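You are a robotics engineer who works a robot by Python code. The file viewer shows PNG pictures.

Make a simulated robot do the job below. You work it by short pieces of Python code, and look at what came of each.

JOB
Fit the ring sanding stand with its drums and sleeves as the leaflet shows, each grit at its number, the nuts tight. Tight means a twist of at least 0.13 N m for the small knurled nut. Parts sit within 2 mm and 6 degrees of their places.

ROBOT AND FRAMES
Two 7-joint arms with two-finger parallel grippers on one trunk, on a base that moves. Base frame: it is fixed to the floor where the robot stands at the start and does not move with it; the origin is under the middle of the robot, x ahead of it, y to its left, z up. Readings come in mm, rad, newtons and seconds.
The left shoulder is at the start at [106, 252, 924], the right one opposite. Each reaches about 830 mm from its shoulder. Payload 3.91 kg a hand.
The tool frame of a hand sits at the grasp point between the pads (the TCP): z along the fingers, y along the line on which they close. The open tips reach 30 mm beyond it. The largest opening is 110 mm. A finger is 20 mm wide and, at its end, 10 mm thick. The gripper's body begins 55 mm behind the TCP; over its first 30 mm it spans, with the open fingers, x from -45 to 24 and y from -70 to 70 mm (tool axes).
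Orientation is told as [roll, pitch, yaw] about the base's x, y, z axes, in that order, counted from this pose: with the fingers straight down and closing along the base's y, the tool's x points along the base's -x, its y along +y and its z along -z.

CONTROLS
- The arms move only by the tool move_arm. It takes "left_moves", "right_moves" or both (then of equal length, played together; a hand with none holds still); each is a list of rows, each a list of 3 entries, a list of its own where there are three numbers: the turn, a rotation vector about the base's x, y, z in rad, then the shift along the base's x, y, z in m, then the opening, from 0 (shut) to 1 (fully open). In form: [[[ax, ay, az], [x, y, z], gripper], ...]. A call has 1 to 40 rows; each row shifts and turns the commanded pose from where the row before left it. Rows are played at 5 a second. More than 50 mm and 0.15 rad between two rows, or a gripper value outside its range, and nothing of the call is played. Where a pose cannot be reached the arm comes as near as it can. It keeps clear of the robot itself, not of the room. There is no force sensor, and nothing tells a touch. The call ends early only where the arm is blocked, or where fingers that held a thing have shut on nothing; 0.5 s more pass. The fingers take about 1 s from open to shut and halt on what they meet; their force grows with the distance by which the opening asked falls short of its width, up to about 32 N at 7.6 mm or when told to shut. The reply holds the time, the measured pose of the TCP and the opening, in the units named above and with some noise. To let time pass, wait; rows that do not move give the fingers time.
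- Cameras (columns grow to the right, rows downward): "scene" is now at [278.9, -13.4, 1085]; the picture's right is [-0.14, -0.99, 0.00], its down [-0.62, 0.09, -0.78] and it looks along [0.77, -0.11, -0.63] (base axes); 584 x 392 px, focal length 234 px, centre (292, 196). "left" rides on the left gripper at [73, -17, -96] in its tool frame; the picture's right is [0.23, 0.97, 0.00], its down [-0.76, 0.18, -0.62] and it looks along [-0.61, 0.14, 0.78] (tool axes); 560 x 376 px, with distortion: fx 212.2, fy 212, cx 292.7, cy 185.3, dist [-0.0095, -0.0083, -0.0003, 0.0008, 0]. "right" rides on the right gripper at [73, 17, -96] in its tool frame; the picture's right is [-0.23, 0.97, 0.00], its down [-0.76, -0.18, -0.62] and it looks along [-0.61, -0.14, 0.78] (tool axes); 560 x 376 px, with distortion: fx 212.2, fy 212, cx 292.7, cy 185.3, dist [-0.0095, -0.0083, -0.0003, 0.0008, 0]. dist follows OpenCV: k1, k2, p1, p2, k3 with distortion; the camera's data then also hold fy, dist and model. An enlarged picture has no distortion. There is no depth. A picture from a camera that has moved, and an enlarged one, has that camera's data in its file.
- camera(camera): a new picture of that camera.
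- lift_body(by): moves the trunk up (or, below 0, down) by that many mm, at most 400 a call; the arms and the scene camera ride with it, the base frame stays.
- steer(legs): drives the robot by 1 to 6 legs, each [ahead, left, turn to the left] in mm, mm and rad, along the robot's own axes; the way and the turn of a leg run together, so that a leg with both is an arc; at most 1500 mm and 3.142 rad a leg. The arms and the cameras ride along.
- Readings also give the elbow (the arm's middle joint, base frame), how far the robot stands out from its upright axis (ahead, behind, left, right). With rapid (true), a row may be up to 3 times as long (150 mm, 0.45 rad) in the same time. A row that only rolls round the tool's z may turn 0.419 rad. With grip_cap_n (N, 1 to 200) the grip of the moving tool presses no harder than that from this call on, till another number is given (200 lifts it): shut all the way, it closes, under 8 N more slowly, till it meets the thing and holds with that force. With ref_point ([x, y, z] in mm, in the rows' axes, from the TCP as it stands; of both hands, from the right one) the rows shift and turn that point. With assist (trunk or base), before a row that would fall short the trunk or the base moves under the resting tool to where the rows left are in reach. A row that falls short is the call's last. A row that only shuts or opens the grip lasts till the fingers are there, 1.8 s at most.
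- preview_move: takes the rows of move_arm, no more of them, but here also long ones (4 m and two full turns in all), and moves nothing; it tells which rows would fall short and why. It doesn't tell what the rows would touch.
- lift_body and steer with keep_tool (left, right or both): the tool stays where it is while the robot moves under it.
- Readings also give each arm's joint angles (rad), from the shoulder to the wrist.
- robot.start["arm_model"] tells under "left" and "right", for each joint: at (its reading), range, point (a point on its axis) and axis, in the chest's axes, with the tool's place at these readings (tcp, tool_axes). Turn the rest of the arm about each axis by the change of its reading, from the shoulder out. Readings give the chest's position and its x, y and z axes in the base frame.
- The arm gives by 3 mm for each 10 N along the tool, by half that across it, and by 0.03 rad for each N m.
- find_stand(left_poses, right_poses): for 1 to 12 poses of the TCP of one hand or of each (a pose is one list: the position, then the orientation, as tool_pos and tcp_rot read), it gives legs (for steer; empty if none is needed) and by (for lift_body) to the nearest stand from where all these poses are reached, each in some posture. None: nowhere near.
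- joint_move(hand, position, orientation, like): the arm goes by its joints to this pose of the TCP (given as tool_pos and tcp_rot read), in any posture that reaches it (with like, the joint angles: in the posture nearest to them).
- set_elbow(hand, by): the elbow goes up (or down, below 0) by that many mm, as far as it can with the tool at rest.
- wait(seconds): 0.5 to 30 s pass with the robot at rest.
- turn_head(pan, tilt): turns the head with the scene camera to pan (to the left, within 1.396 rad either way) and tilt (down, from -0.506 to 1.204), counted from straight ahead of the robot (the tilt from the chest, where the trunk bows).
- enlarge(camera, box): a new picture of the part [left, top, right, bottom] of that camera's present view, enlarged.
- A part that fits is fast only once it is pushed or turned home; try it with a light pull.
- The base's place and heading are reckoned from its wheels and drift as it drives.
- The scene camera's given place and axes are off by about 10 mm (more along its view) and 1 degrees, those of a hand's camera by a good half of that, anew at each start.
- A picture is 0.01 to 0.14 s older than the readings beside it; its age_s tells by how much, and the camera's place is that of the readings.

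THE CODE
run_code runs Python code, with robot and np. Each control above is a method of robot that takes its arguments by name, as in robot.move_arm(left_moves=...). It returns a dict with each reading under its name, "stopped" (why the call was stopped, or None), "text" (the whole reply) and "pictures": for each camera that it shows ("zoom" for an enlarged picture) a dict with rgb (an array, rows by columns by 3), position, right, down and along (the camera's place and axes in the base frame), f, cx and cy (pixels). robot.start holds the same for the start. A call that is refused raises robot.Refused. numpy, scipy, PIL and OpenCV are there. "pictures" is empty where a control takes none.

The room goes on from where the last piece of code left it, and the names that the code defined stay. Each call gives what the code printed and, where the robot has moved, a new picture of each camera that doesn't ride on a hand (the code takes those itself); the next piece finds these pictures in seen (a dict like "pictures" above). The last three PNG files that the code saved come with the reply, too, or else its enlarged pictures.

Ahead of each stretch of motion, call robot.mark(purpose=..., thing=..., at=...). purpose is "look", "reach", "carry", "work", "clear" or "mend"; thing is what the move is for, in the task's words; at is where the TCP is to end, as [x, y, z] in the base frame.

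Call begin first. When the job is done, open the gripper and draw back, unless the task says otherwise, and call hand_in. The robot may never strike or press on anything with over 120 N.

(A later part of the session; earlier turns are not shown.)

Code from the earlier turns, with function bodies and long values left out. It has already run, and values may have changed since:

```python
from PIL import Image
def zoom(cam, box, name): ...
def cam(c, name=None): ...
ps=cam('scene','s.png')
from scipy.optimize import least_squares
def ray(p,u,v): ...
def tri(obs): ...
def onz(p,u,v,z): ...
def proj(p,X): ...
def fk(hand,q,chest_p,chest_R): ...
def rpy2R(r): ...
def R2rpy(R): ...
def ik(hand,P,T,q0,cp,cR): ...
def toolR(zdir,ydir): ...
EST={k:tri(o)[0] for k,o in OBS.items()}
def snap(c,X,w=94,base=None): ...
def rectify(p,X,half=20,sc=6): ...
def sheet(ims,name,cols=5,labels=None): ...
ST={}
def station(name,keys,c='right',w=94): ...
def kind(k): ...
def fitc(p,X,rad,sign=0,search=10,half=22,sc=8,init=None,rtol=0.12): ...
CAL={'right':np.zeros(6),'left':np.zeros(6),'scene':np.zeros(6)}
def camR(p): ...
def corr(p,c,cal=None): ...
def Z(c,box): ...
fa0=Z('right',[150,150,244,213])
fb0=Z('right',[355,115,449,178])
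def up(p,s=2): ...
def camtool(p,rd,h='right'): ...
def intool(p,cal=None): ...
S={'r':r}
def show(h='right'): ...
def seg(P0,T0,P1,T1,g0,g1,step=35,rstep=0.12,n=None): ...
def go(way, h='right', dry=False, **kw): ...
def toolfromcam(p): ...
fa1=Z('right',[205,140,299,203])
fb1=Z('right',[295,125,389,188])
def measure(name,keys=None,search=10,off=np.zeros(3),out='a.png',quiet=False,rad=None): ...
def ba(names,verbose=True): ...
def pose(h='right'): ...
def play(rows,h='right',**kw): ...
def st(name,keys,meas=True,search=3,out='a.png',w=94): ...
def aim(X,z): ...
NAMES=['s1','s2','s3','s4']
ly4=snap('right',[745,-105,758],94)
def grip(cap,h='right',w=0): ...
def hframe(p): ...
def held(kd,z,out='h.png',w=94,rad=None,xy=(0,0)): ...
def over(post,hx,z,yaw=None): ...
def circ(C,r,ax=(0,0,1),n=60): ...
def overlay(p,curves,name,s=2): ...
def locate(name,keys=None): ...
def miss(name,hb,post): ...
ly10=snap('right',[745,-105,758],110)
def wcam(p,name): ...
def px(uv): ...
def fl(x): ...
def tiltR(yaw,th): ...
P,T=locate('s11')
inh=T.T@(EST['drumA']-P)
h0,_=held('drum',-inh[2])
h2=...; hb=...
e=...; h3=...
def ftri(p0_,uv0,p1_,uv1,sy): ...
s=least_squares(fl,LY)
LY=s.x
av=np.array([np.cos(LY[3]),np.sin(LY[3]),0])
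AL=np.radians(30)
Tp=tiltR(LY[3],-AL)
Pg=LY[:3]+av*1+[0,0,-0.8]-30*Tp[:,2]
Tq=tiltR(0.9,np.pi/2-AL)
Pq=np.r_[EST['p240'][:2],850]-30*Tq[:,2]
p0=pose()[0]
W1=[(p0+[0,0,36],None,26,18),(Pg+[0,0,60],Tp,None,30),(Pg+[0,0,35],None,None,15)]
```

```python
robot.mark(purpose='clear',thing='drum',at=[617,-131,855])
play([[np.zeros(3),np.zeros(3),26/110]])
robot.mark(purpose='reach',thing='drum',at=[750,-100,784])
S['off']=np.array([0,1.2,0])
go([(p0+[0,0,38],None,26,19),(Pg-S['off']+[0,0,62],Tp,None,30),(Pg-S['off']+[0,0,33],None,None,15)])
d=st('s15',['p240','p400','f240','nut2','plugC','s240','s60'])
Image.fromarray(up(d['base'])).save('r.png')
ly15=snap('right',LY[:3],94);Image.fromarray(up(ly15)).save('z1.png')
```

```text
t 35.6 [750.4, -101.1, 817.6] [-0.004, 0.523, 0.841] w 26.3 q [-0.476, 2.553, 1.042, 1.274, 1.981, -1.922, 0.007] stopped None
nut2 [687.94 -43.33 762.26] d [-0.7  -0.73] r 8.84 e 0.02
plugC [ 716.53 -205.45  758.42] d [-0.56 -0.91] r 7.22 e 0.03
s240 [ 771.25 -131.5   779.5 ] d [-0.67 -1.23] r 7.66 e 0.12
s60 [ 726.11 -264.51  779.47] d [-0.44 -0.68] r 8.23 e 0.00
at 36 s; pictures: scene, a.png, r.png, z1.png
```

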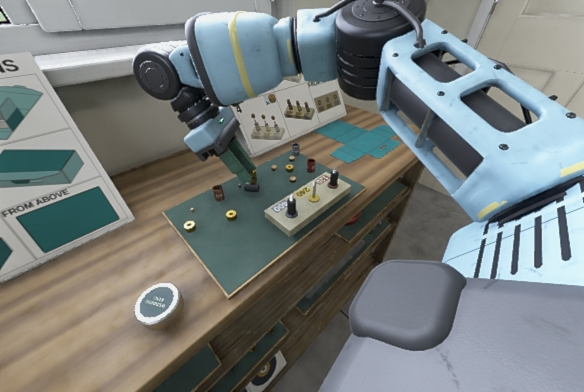

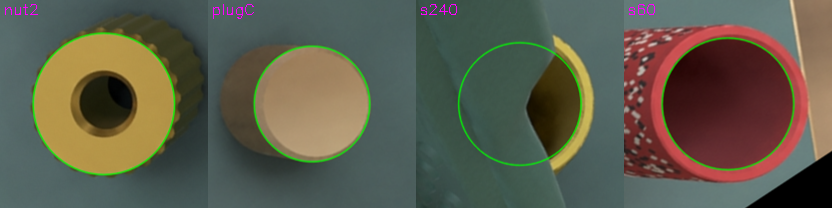

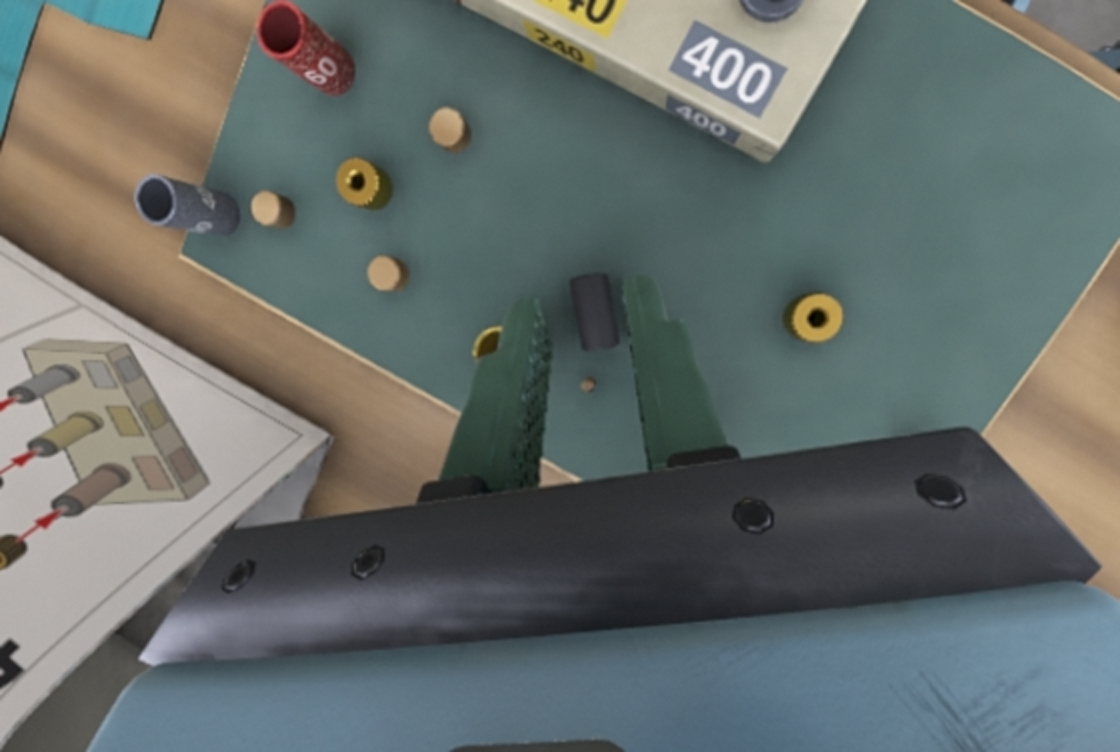

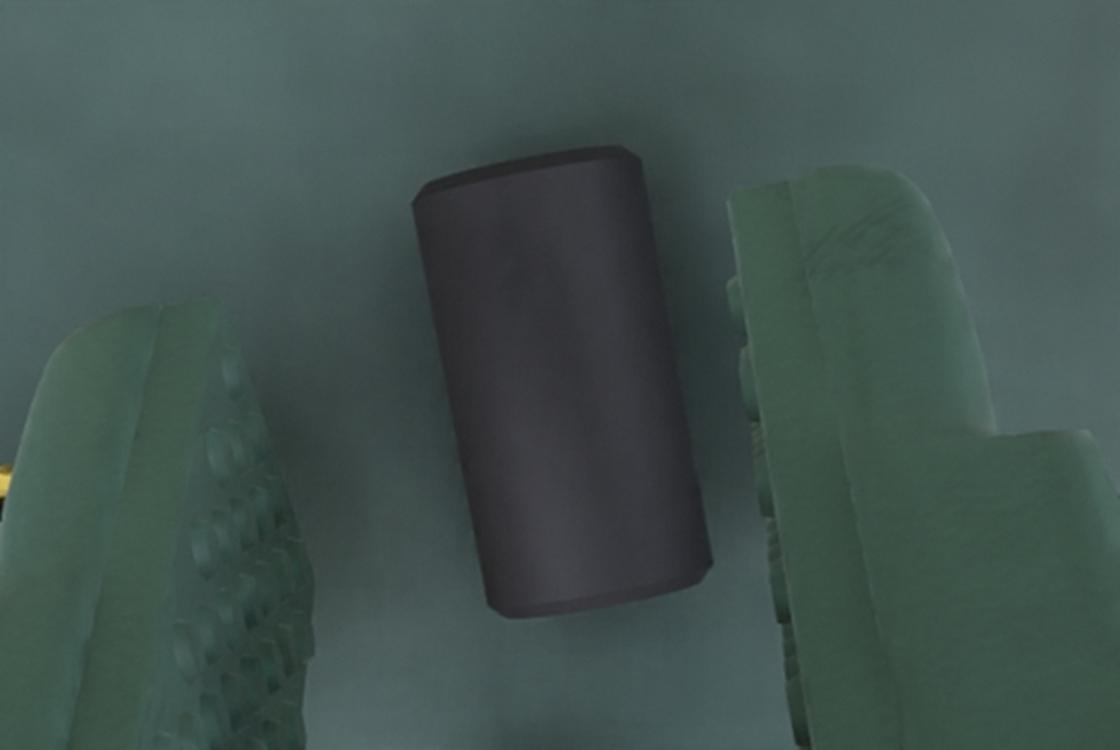

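```python
d['obs'].pop('s240')
for k in ('nut3','plugA','plugB','s400'): d['z'][k]=snap('right',EST[k],94,d['base'])
measure('s15',['nut3','plugA','plugB','s400'],search=3)
for n in ('s11','s12','s15'): ST[n]['sc']=1.;NAMES.append(n)
ba(NAMES,False);P,T=locate('s15')
q4=wcam(ly4,'s4');q10=wcam(ly10,'s10');q15=wcam(ly15,'s15')
def fl2(x):
    C=x[:3];a=np.array([np.cos(x[3]),np.sin(x[3]),0]);res=fl(x)[:-1]
    for uv in [(413,206),(486,598),(642,162),(712,560)]:
        o,dd=ray(q15,*px(uv));n=np.cross(dd,a);n/=np.linalg.norm(n);res.append(abs((C-o)@n)-8)
    return res
s=least_squares(fl2,LY);LY=s.x;print(LY,s.fun);av=np.array([np.cos(LY[3]),np.sin(LY[3]),0])
overlay(q15,[circ(LY[:3]+k*av,rr,av) for k,rr in ((14,8),(-14,8),(15,7),(-15,7))],'z1.png')
for k in ('p120','p240','p400','f240','s240','s120','s400','nut1','nut2','nut3','drumA','plugA'): print(k,EST[k])
```

```text
nut3 [ 755.86 -223.25  762.24] d [-0.5  -0.84] r 8.83 e 0.02
plugA [ 780.77 -195.04  758.43] d [-0.56 -0.77] r 7.23 e 0.02
plugB [ 790.34 -254.33  758.42] d [-0.49 -0.77] r 7.24 e 0.02
s400 [ 808.89 -278.83  779.47] d [-0.47 -0.54] r 8.20 e 0.02
cal [-1.38 -0.06  3.02] [ 0.45  0.51 -0.39] sd [0.19 0.21 0.55] [0.07 0.06 0.07] fg [9.73 1.08] off [0.19 0.83 0.08]
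pose [ 749.74 -100.87  816.94] -cmd [-0.33  0.62  0.11] rpy [ -2.31 525.35 841.59] {'nut2': 0.02, 'plugC': 0.07, 's60': 0.0, 'nut3': 0.02, 'plugA': 0.03, 'plugB': 0.02, 's400': 0.02}
[ 739.63 -111.94  758.39    0.84] [-0.11 -0.   -0.02 -0.01  0.13 -0.07  0.02 -0.03  0.    0.    0.   -0.05  0.   -0.03 -0.04]
p120 [ 635.27 -248.75  815.3 ]
p240 [ 625.84 -189.51  815.31]
p400 [ 616.41 -130.26  815.33]
f240 [ 625.86 -189.53  773.59]
s240 [ 772.06 -130.36  779.62]
s120 [756.31 -45.06 779.57]
s400 [ 809.36 -278.35  779.54]
nut1 [706.17  29.9  762.54]
nut2 [688.89 -42.73 762.58]
nut3 [ 756.37 -222.44  762.51]
drumA [ 813.43 -222.23  779.85]
plugA [ 781.34 -194.35  758.67]
at 36 s; pictures: a.png, z1.png
```

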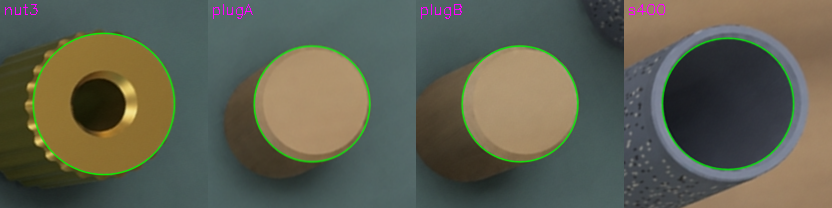

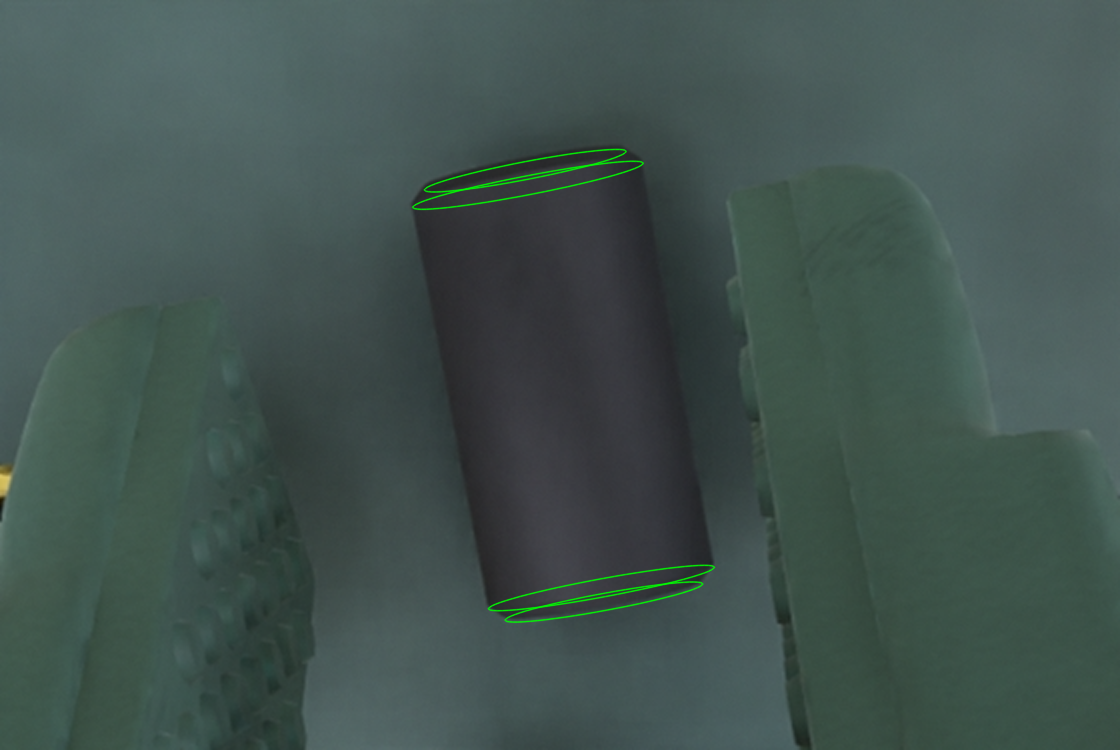

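```python
LY[:3]-=0.2*av
Pg=LY[:3]+av*1+[0,0,-0.8]-30*Tp[:,2]
p0=pose()[0]+Pg-P
go([(p0+[0,0,8],None,None,13),(p0,None,None,4)])
d=st('s16',['nut2','plugC','nut3','plugA','plugB','s400']);P,T=locate('s16');print(P-Pg)
g16=snap('right',LY[:3],110)
def cyl(C,a): return [circ(C+k*a,rr,a) for k,rr in ((14,8),(-14,8),(15,7),(-15,7))]
overlay(wcam(g16,'s16'),cyl(LY[:3],av),'z1.png')
if np.linalg.norm(P-Pg)<1.6:
    grip(16)
    d=st('s17',['nut2','plugC','nut3','plugA','plugB','s400']);P,T=locate('s17')
    hC=T.T@(LY[:3]-P);hA=T.T@av;print(hC,hA*100)
    hC[1]=0;hA[1]=0
    g17=snap('right',LY[:3],110);overlay(intool(g17),cyl(hC,hA),'z2.png')
```

```text
t 36.8 [750.9, -100.1, 783.6] [-0.001, 0.522, 0.843] w 26.3 q [-0.525, 2.553, 1.023, 1.286, 1.963, -1.857, 0.017] stopped None
nut2 [689.48 -43.57 762.58] d [ 0.59 -0.84] r 8.79 e 0.02
plugC [ 717.65 -204.94  758.68] d [ 0.51 -0.39] r 7.19 e 0.02
nut3 [ 756.83 -222.28  762.51] d [0.46 0.16] r 9.17 e 0.11
plugA [ 781.63 -194.75  758.67] d [ 0.29 -0.4 ] r 7.20 e 0.02
plugB [ 791.09 -253.93  758.68] d [ 0.32 -0.33] r 7.21 e 0.02
s400 [ 809.6  -278.46  779.54] d [ 0.23 -0.11] r 8.17 e 0.02
pose [ 750.2  -100.18  783.6 ] -cmd [-0.32  0.63  0.14] rpy [ -1.04 523.23 841.27] {'nut2': 0.05, 'plugC': 0.19, 'nut3': 0.36, 'plugA': 0.14, 'plugB': 0.18, 's400': 0.07}
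[0.01 0.   0.03]
t 37.6 [750.9, -100.1, 783.5] [-0.003, 0.524, 0.841] w 15.4 q [-0.525, 2.553, 1.023, 1.286, 1.963, -1.857, 0.017] stopped None
nut2 [689.5  -43.56 762.58] d [ 0.61 -0.83] r 8.80 e 0.02
plugC [ 717.7  -205.11  758.68] d [ 0.56 -0.56] r 7.20 e 0.02
nut3 [ 756.63 -221.87  762.51] d [0.27 0.57] r 8.79 e 0.16
plugA [ 781.73 -194.88  758.67] d [ 0.39 -0.53] r 7.19 e 0.02
plugB [ 791.2  -254.12  758.68] d [ 0.43 -0.52] r 7.22 e 0.02
s400 [ 809.74 -278.69  779.54] d [ 0.37 -0.34] r 8.18 e 0.03
pose [ 750.17 -100.29  783.42] -cmd [-0.35  0.52 -0.04] rpy [ -0.65 523.23 841.45] {'nut2': 0.06, 'plugC': 0.27, 'nut3': 0.85, 'plugA': 0.19, 'plugB': 0.22, 's400': 0.08}
[ 1.28  0.11 29.63] [-86.62  -0.39 -49.97]
at 38 s; pictures: scene, z1.png, a.png, z2.png
```

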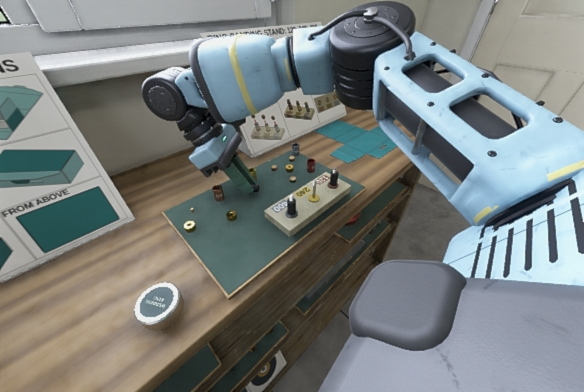

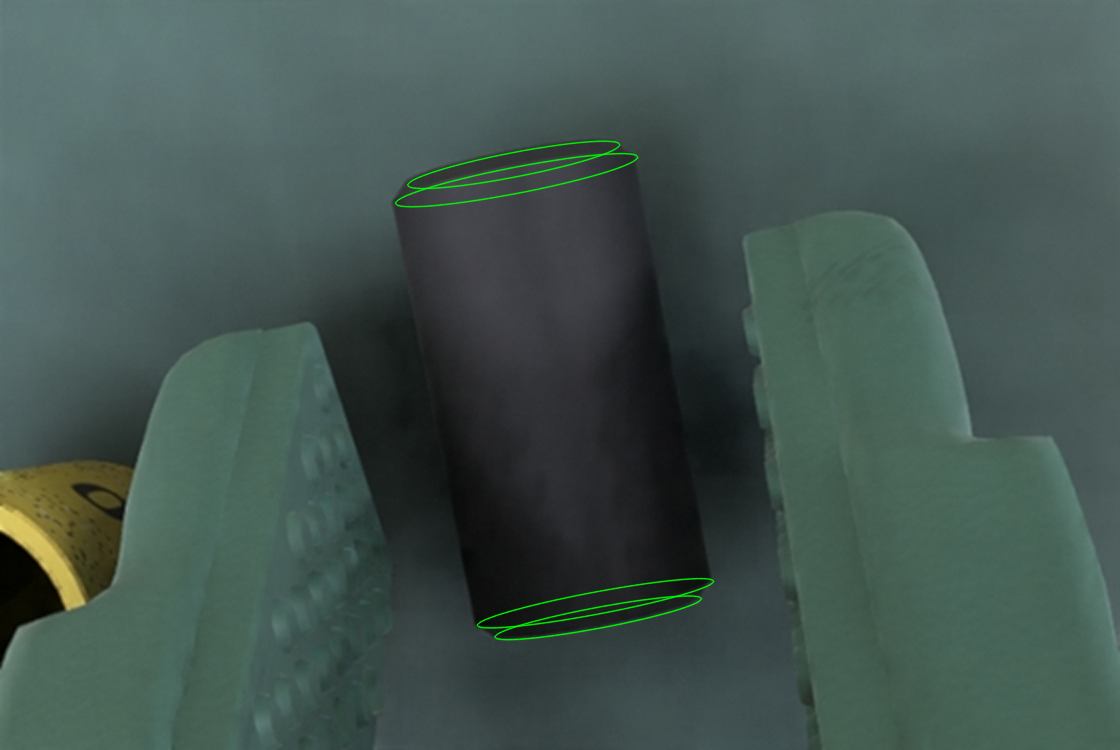

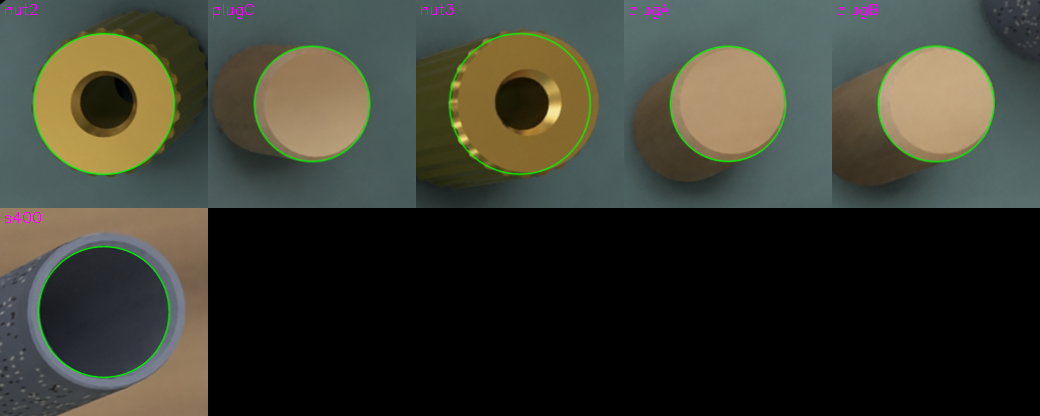

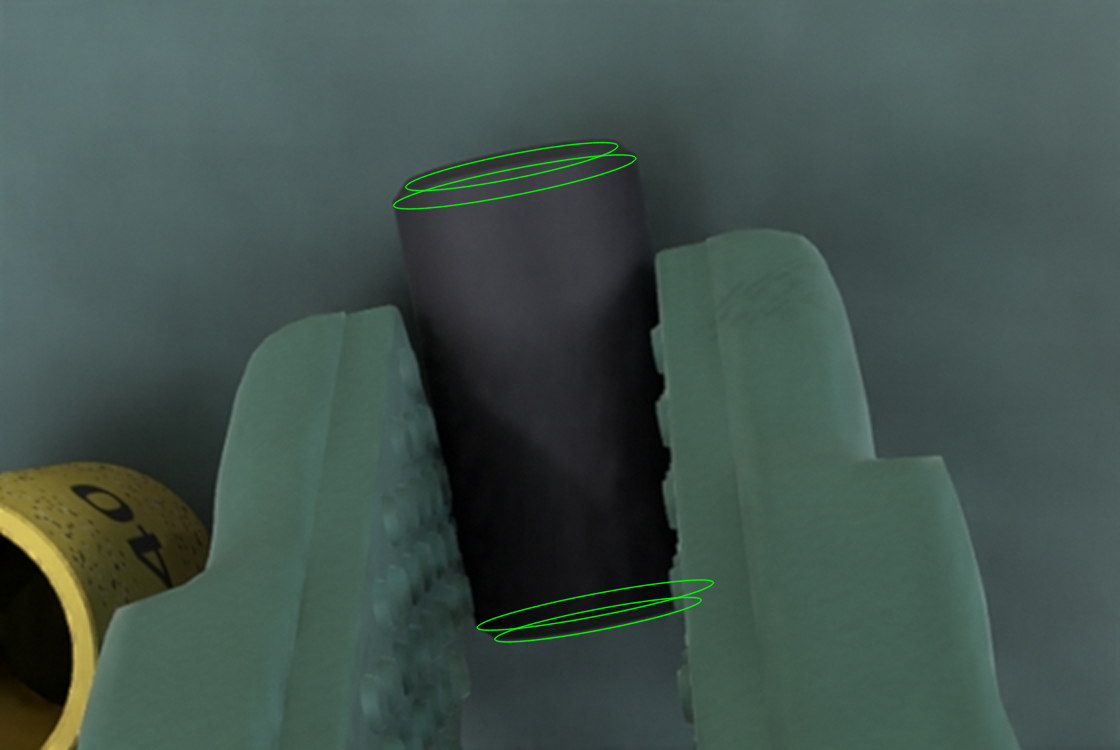

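```python
hB=hC-15*hA
Tq=tiltR(0.9,np.pi/2-AL);print(Tq@hA)
Pq=EST['p240']+[0,0,12]-Tq@hB-S['off']
robot.mark(purpose='carry',thing='drum',at=list(Pq-[0,0,53]))
p0=pose()[0]
go([(p0+[0,0,12],None,None,8),(p0+[-2,0,50],None,None,20),(p0+[-25,-20,100],tiltR(LY[3],-.25),None,30),(Pq+[0,0,22],Tq,None,30),(Pq,None,None,8)])
d=st('s18',['p120','p240','p400','f240','s240','s120','nut2'],meas=False)
Image.fromarray(up(d['base'])).save('r.png')
g18=snap('right',EST['p240']+[0,0,14],150);overlay(intool(g18),cyl(hC,hA),'z2.png')
sc18=snap('scene',EST['p240']+[0,0,0],98);Image.fromarray(up(sc18)).save('z1.png')
```

```text
[0. 0. 1.]
t 42.2 [611.1, -210.1, 858.8] [-0.004, -1.049, 0.903] w 15.4 q [-0.089, 1.016, 1.19, 2.402, 1.798, -1.047, -0.272] stopped None
at 42 s; pictures: scene, r.png, z2.png, z1.png
```

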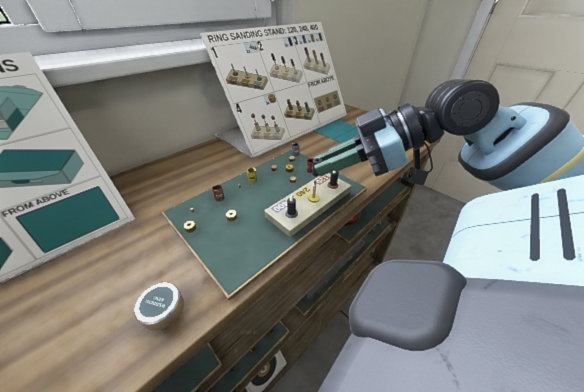

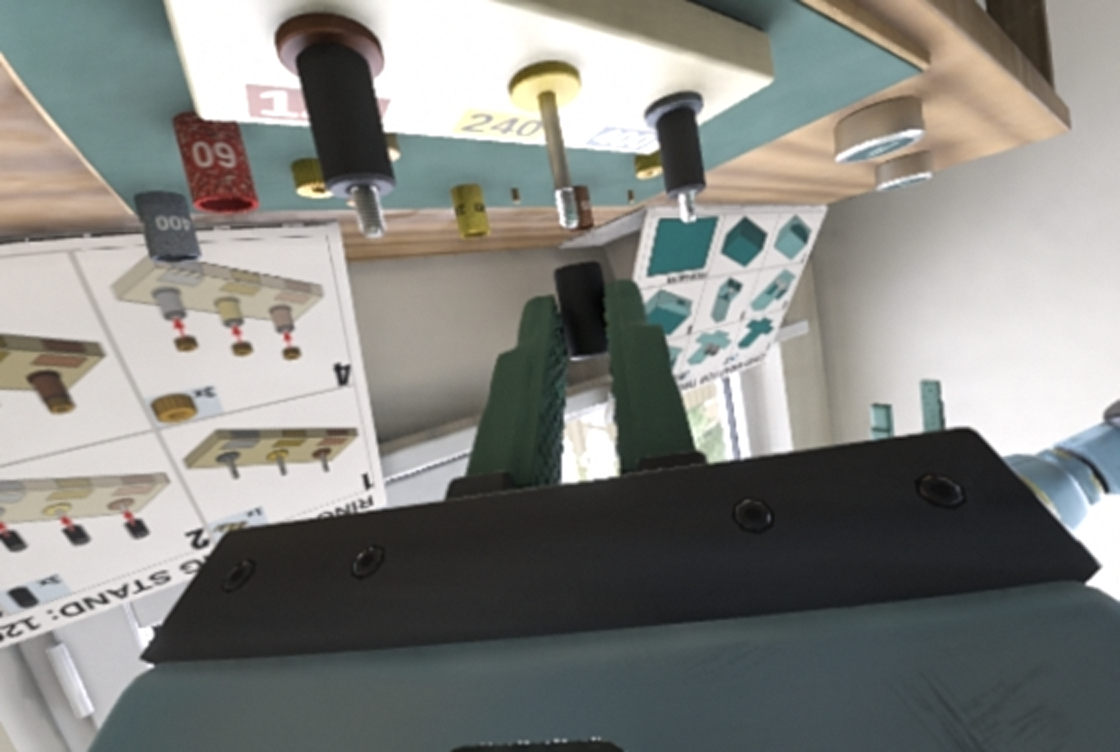

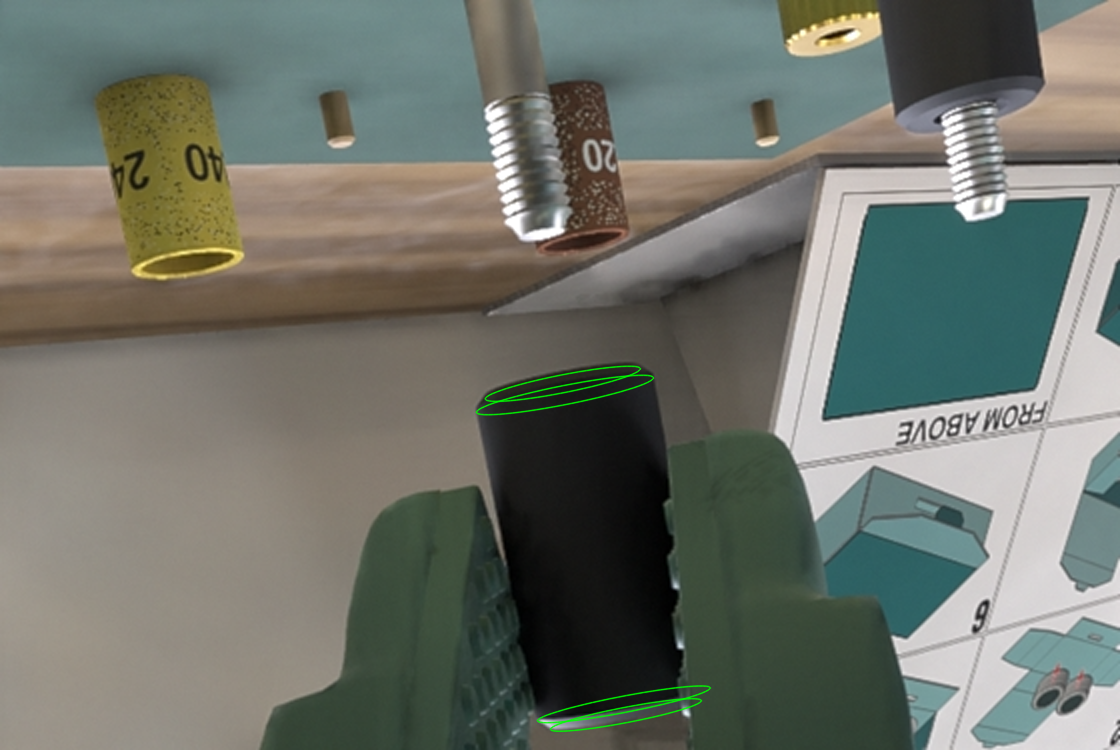

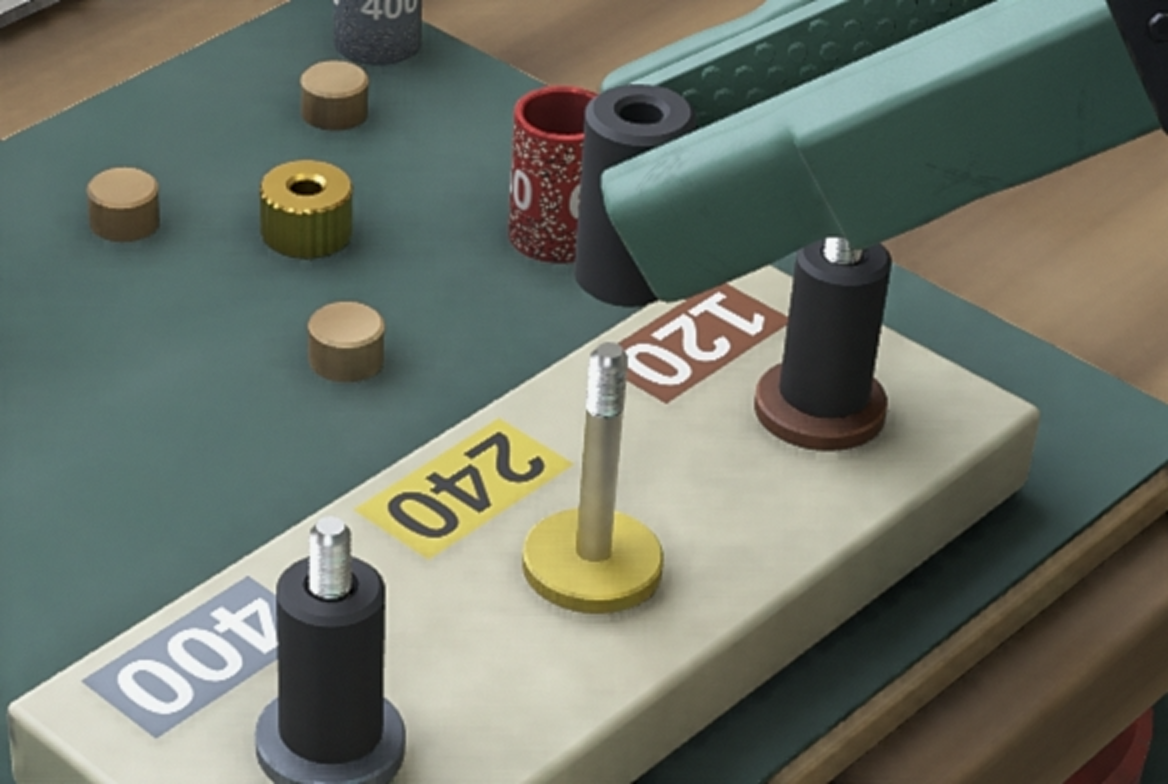

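```python
def nrm(p,uv):
    u,v=px(uv);return np.array([(u-p['cx'])/p['f'],(v-p['cy'])/p['f']])
d['z']['s60']=snap('right',EST['s60'],94,d['base'])
measure('s18',['f240','s240','s60'],search=3)
d['obs']['p240']=nrm(g18,(542,236));d['obs']['p400']=nrm(g18,(984,215))
P,T=locate('s18');e=P+T@hB-EST['p240'];print('hand cam miss',e)
SO=[(EST['p240'],(608.5,350)),(EST['p400'],(330,526)),(EST['f240']+[0,0,.5],(594,554)),(EST['nut3'],(306,184)),(EST['plugA']+[0,0,.7],(123,185)),(EST['plugC']+[0,0,.7],(346,321)),(EST['plugB']+[0,0,.7],(335,77))]
s=least_squares(lambda x:np.r_[np.concatenate([(proj(corr(sc18,'scene',x),X)-px(uv))/.5 for X,uv in SO]),x[:3]/10,x[3:]/.02],np.zeros(6),x_scale='jac');CAL['scene']=s.x;print(s.x,s.fun)
qs=corr(sc18,'scene');top=P+T@(hC+15*hA)
o,dd=ray(qs,*px((638,108)));v=top-o;print('drum top: model minus scene ray',v-dd*(v@dd))
overlay(qs,cyl(P+T@hC,T@hA),'z1.png')
overlay(wcam(d['z']['p120'],'s18'),[circ(EST['p120'],2),circ(EST['p120']-[0,0,11],7)],'z2.png')
```

```text
f240 [ 626.59 -188.03  773.59] d [0.73 1.49] r 11.69 e 0.06
s240 [ 773.42 -129.17  779.62] d [1.36 1.19] r 7.50 e 0.23
s60 [ 727.75 -263.34  779.58] d [1.16 0.44] r 7.85 e 0.15
pose [ 609.72 -210.45  859.31] -cmd [-0.38 -0.51  1.16] rpy [   -5.32 -1049.04   902.38] {'f240': 0.19, 's240': 0.08, 's60': 0.09, 'p240': 0.11, 'p400': 0.07}
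hand cam miss [-0.43 -1.38 13.12]
[-0.44  2.78 12.25 -0.01 -0.   -0.  ] [ 1.23  0.61 -0.45  0.28 -0.9  -1.74  0.42  0.06 -0.55  0.    0.18  1.08  0.07 -0.28 -0.04  0.28  1.22 -0.48 -0.07 -0.16]
drum top: model minus scene ray [-0.18 -0.08 -0.13]
at 42 s; pictures: a.png, z1.png, z2.png
```

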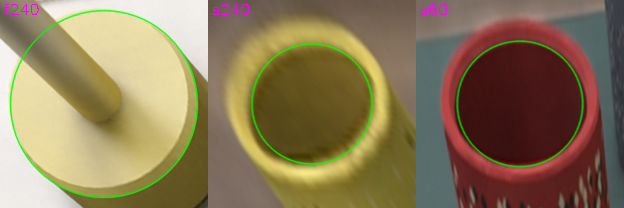

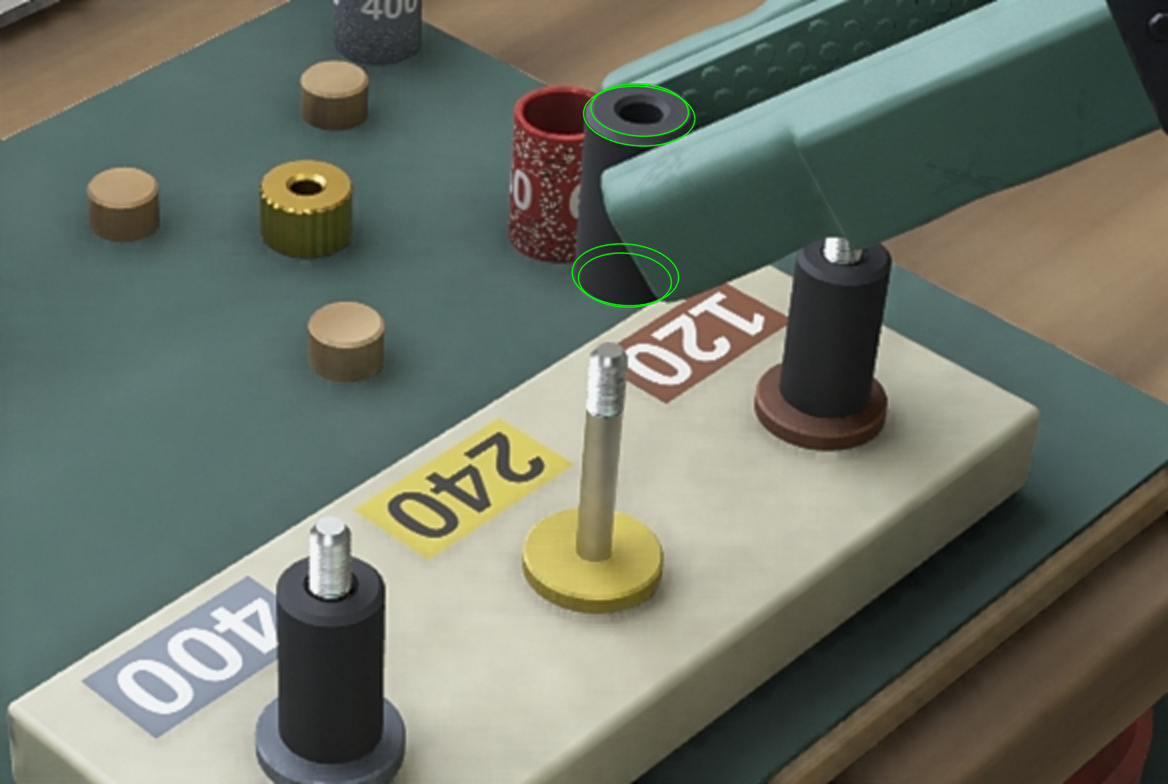

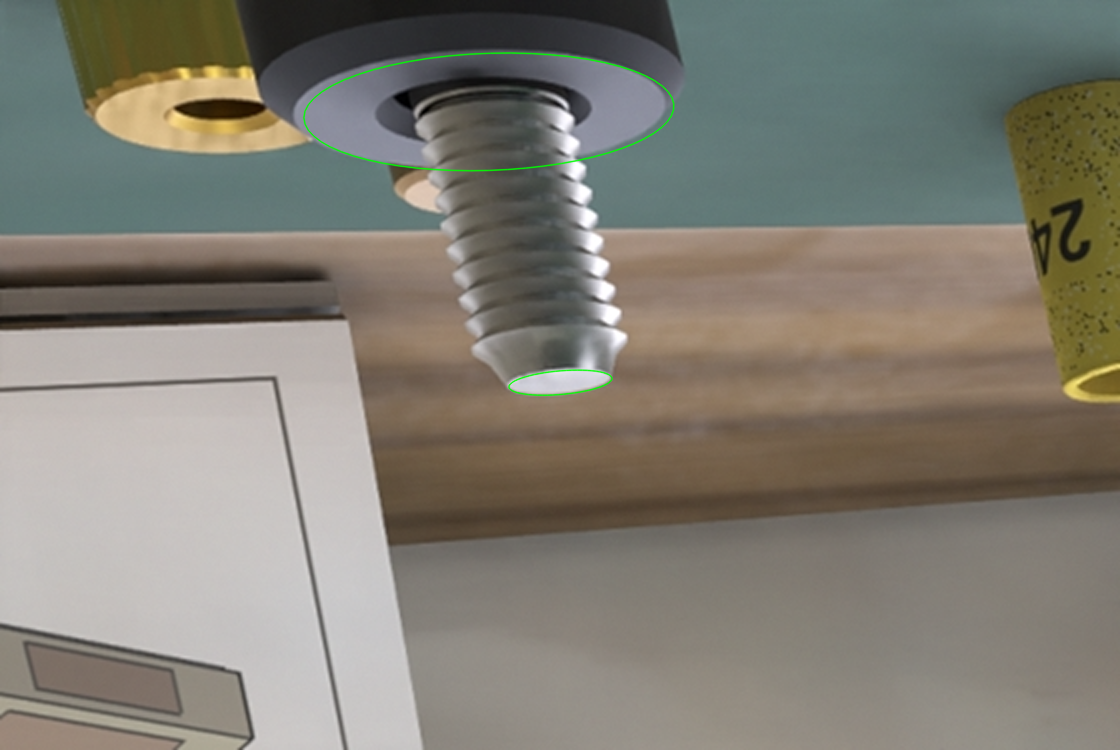

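```python
p0=pose()[0]-e
go([(p0+[0,0,4],None,None,5),(p0+[0,0,-7],None,None,4)])
def chk(tag):
    d=st(tag,['f240'],meas=False);P,T=toolfromcam(d['base'])
    g=snap('right',P+T@hB,150);overlay(intool(g),cyl(hC,hA),'z2.png')
    sc=snap('scene',EST['p240']+[-30,-40,0],160);Image.fromarray(up(sc)).save('z1.png');return g
g19=chk('s19')
```

```text
t 43.4 [610.5, -209.6, 843.9] [-0.021, -1.063, 0.91] w 15.4 q [-0.099, 0.984, 1.14, 2.412, 1.766, -1.002, -0.307] stopped None
at 43 s; pictures: scene, z2.png, z1.png
```

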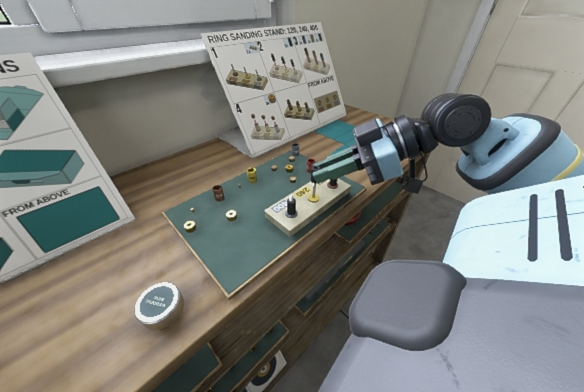

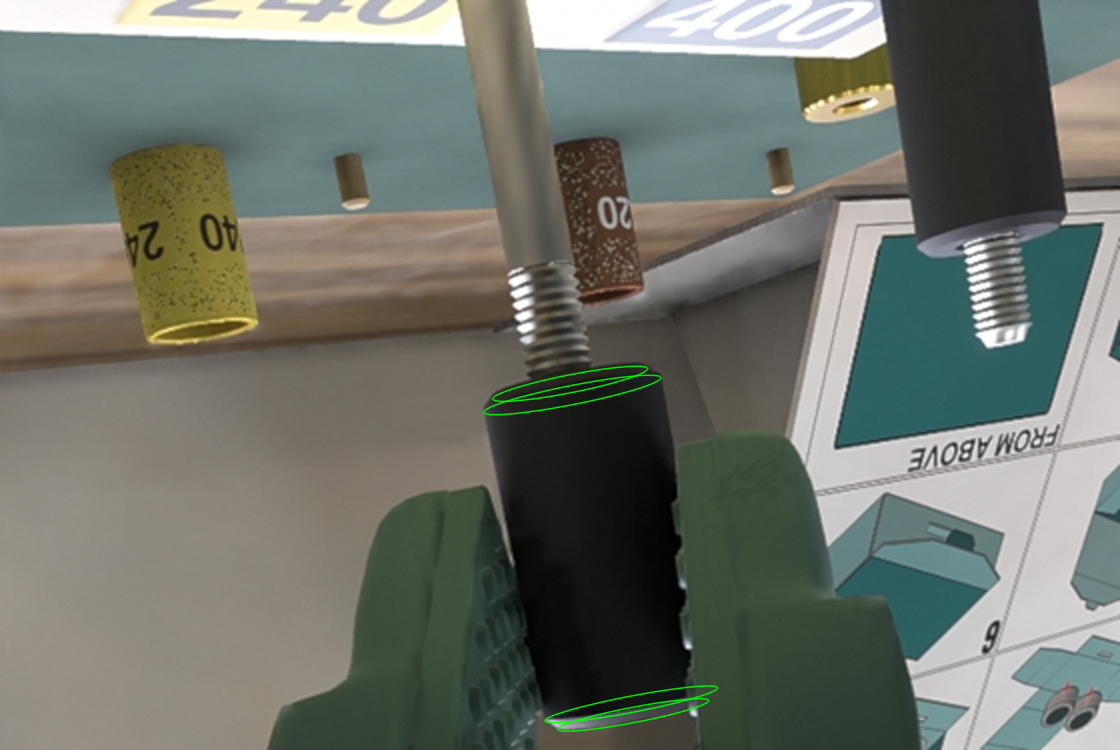

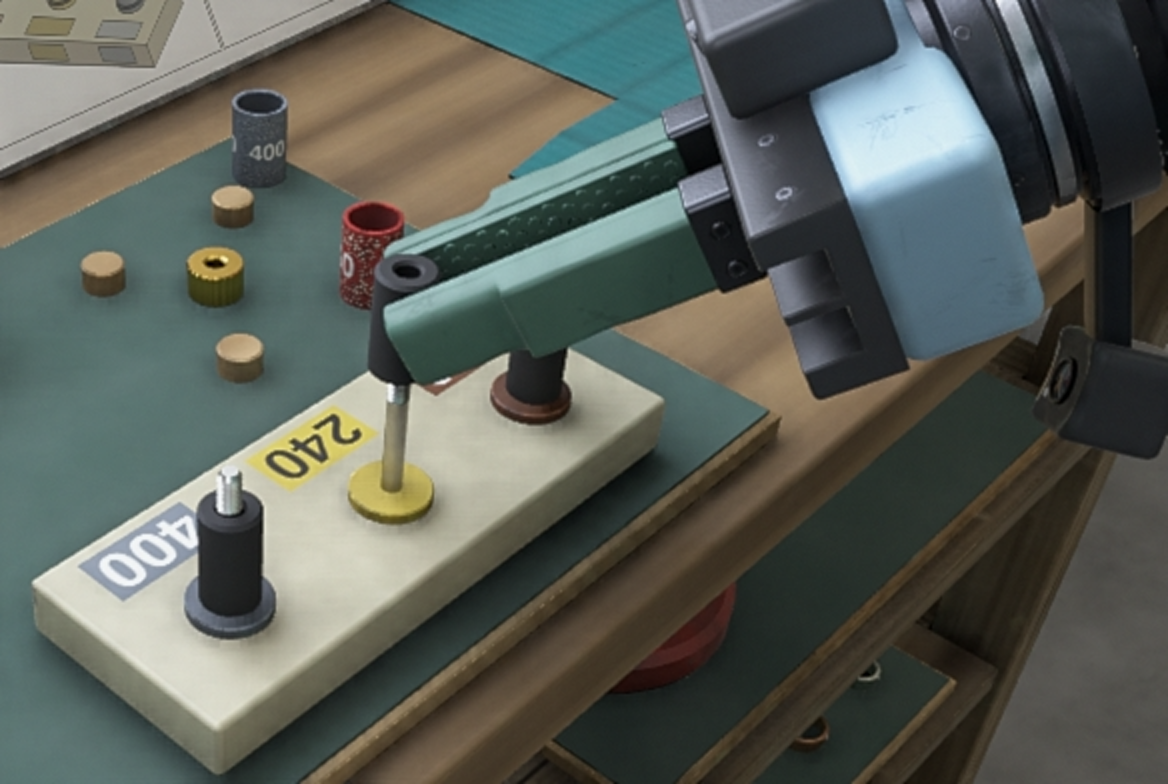

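```python
d=ST['s19']
for k in ('s60','s240','p120'): d['z'][k]=snap('right',EST[k],94,d['base'])
measure('s19',['f240'],search=4)
d['obs']['p400']=nrm(g19,(1003,344.5));d['obs']['s240']=nrm(g19,(201,330))
P,T=locate('s19');print(P+T@hB-EST['p240'],T@hA*100)
sc=snap('scene',EST['p240'],98);overlay(corr(sc,'scene'),cyl(P+T@hC,T@hA)[:2],'z1.png',3)
Image.open('z1.png').crop((600,250,1300,950)).save('z1.png')
overlay(wcam(d['z']['p120'],'s19'),[circ(EST['p120'],2),circ(EST['p120']-[0,0,11],7)],'z2.png')
g=snap('right',EST['p240']-[0,0,6],94);overlay(wcam(g,'s19'),[circ(EST['p240']-[0,0,k],3) for k in (0,13,25)]+cyl(P+T@hC,T@hA),'z3.png')
```

```text
f240 [ 626.66 -189.99  773.59] d [ 0.8  -0.46] r 11.05 e 0.03
pose [ 609.4  -208.56  844.52] -cmd [-1.12 -0.    6.49] rpy [  -18.42 -1064.23   911.86] {'f240': 0.41, 'p400': 0.02, 's240': 0.04}
[-0.27  0.72 -1.28] [-1.74 -0.75 99.98]
at 43 s; pictures: z1.png, z2.png, z3.png
```

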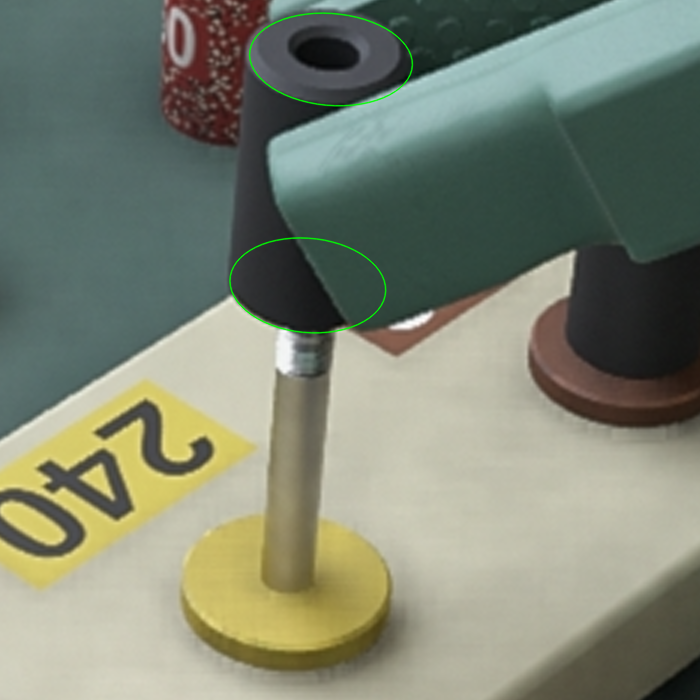

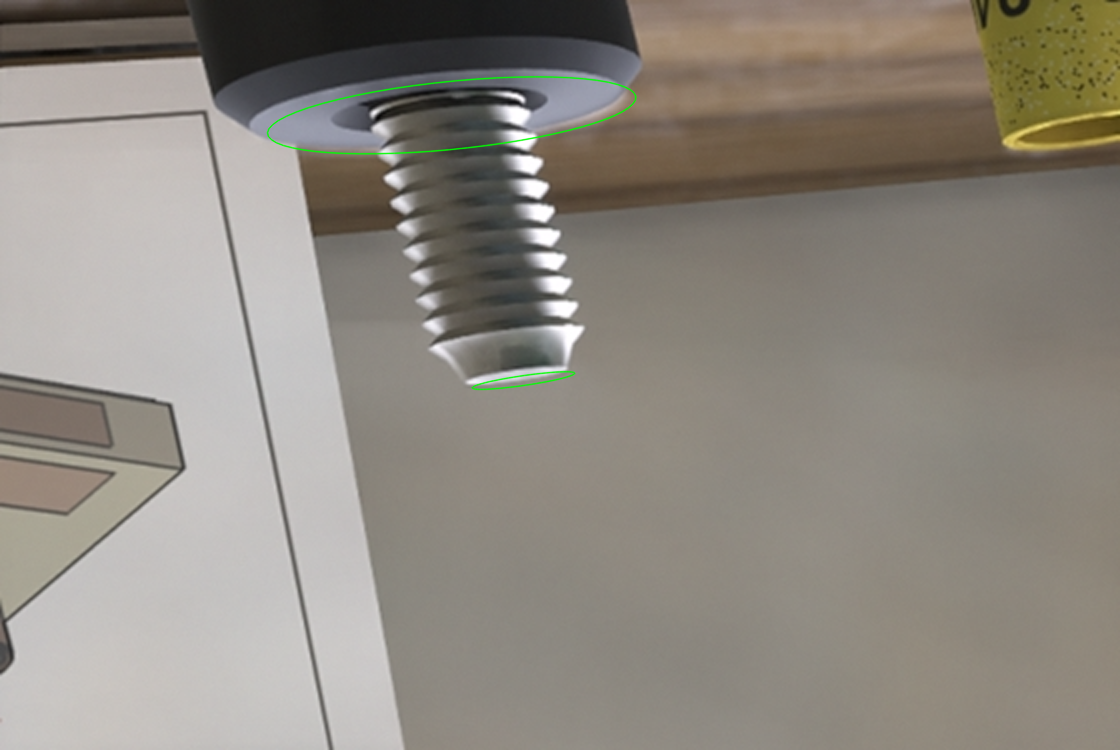

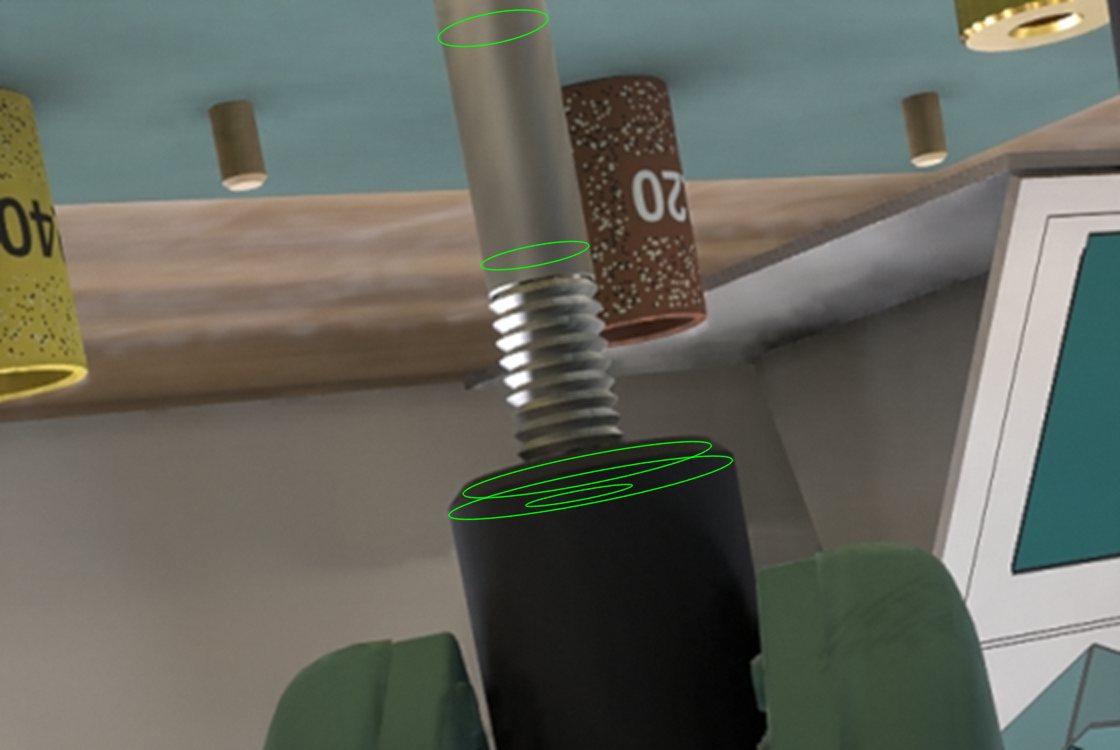

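```python
p1=pose()[0]
go([(p1+[.15,-.35,4.5],None,None,5),(p1+[.35,-.75,4.5],None,None,5),(p1+[.35,-.75,1],None,None,2)])
g20=chk('s20');d=ST['s20'];print(toolfromcam(d['base'])[0]-pose()[0])
```

```text
t 44.5 [611.4, -208.7, 839.0] [-0.006, -1.049, 0.902] w 15.4 q [-0.101, 0.99, 1.134, 2.41, 1.763, -1.012, -0.304] stopped None
[0.01 1.36 0.27]
at 45 s; pictures: scene, z2.png, z1.png
```

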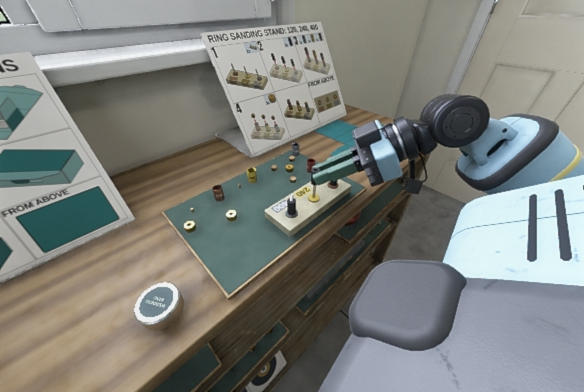

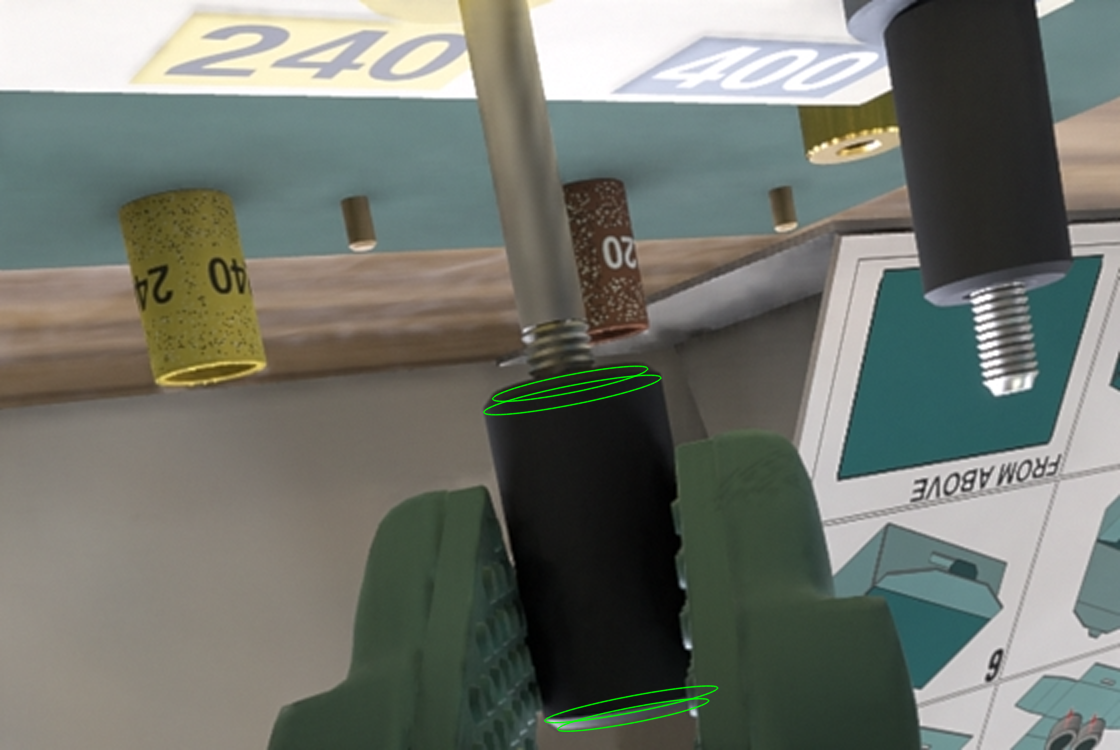

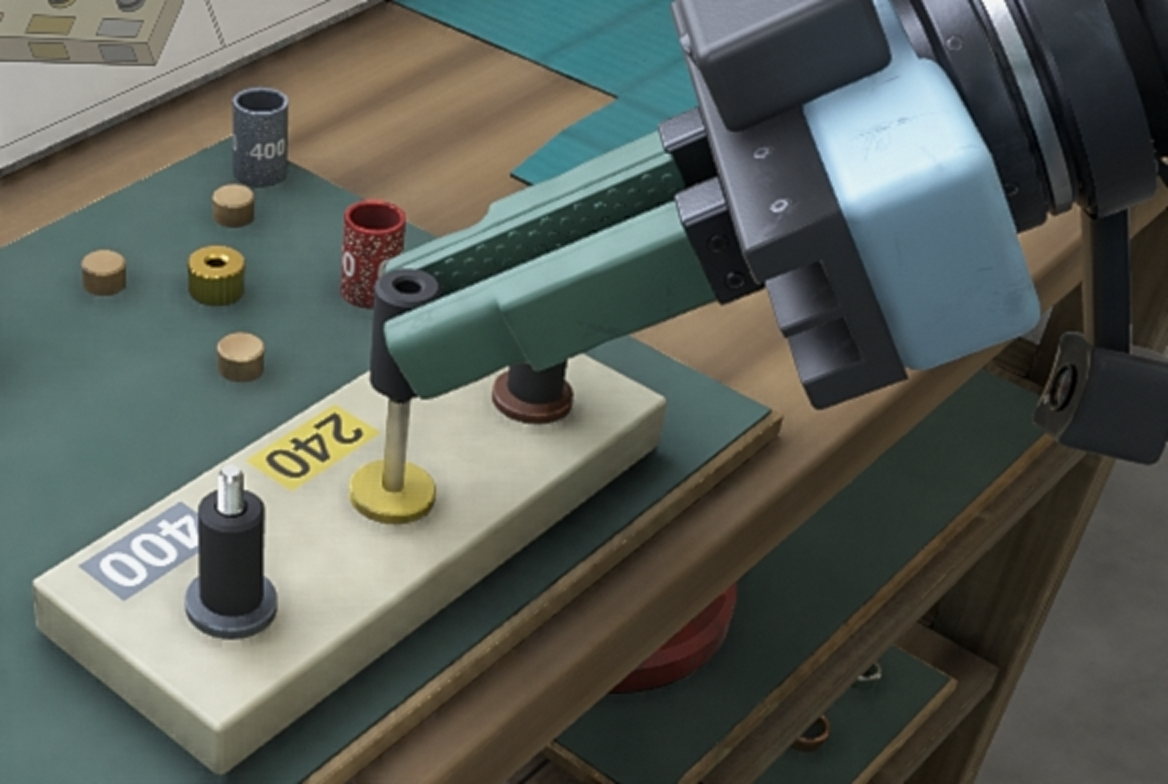

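```python
p1=pose()[0]
go([(p1+[.3,-.3,-5],None,None,6),(p1+[.3,-.3,-29],None,None,6),(p1+[.3,-.3,-34.5],None,None,3)])
g21=chk('s21');d=ST['s21'];print(toolfromcam(d['base'])[0]-pose()[0])
```

```text
t 46.2 [611.9, -209.3, 805.2] [-0.007, -1.05, 0.902] w 15.4 q [-0.141, 0.948, 1.044, 2.405, 1.716, -0.935, -0.384] stopped None
[0.4  0.81 0.51]
at 46 s; pictures: scene, z2.png, z1.png
```

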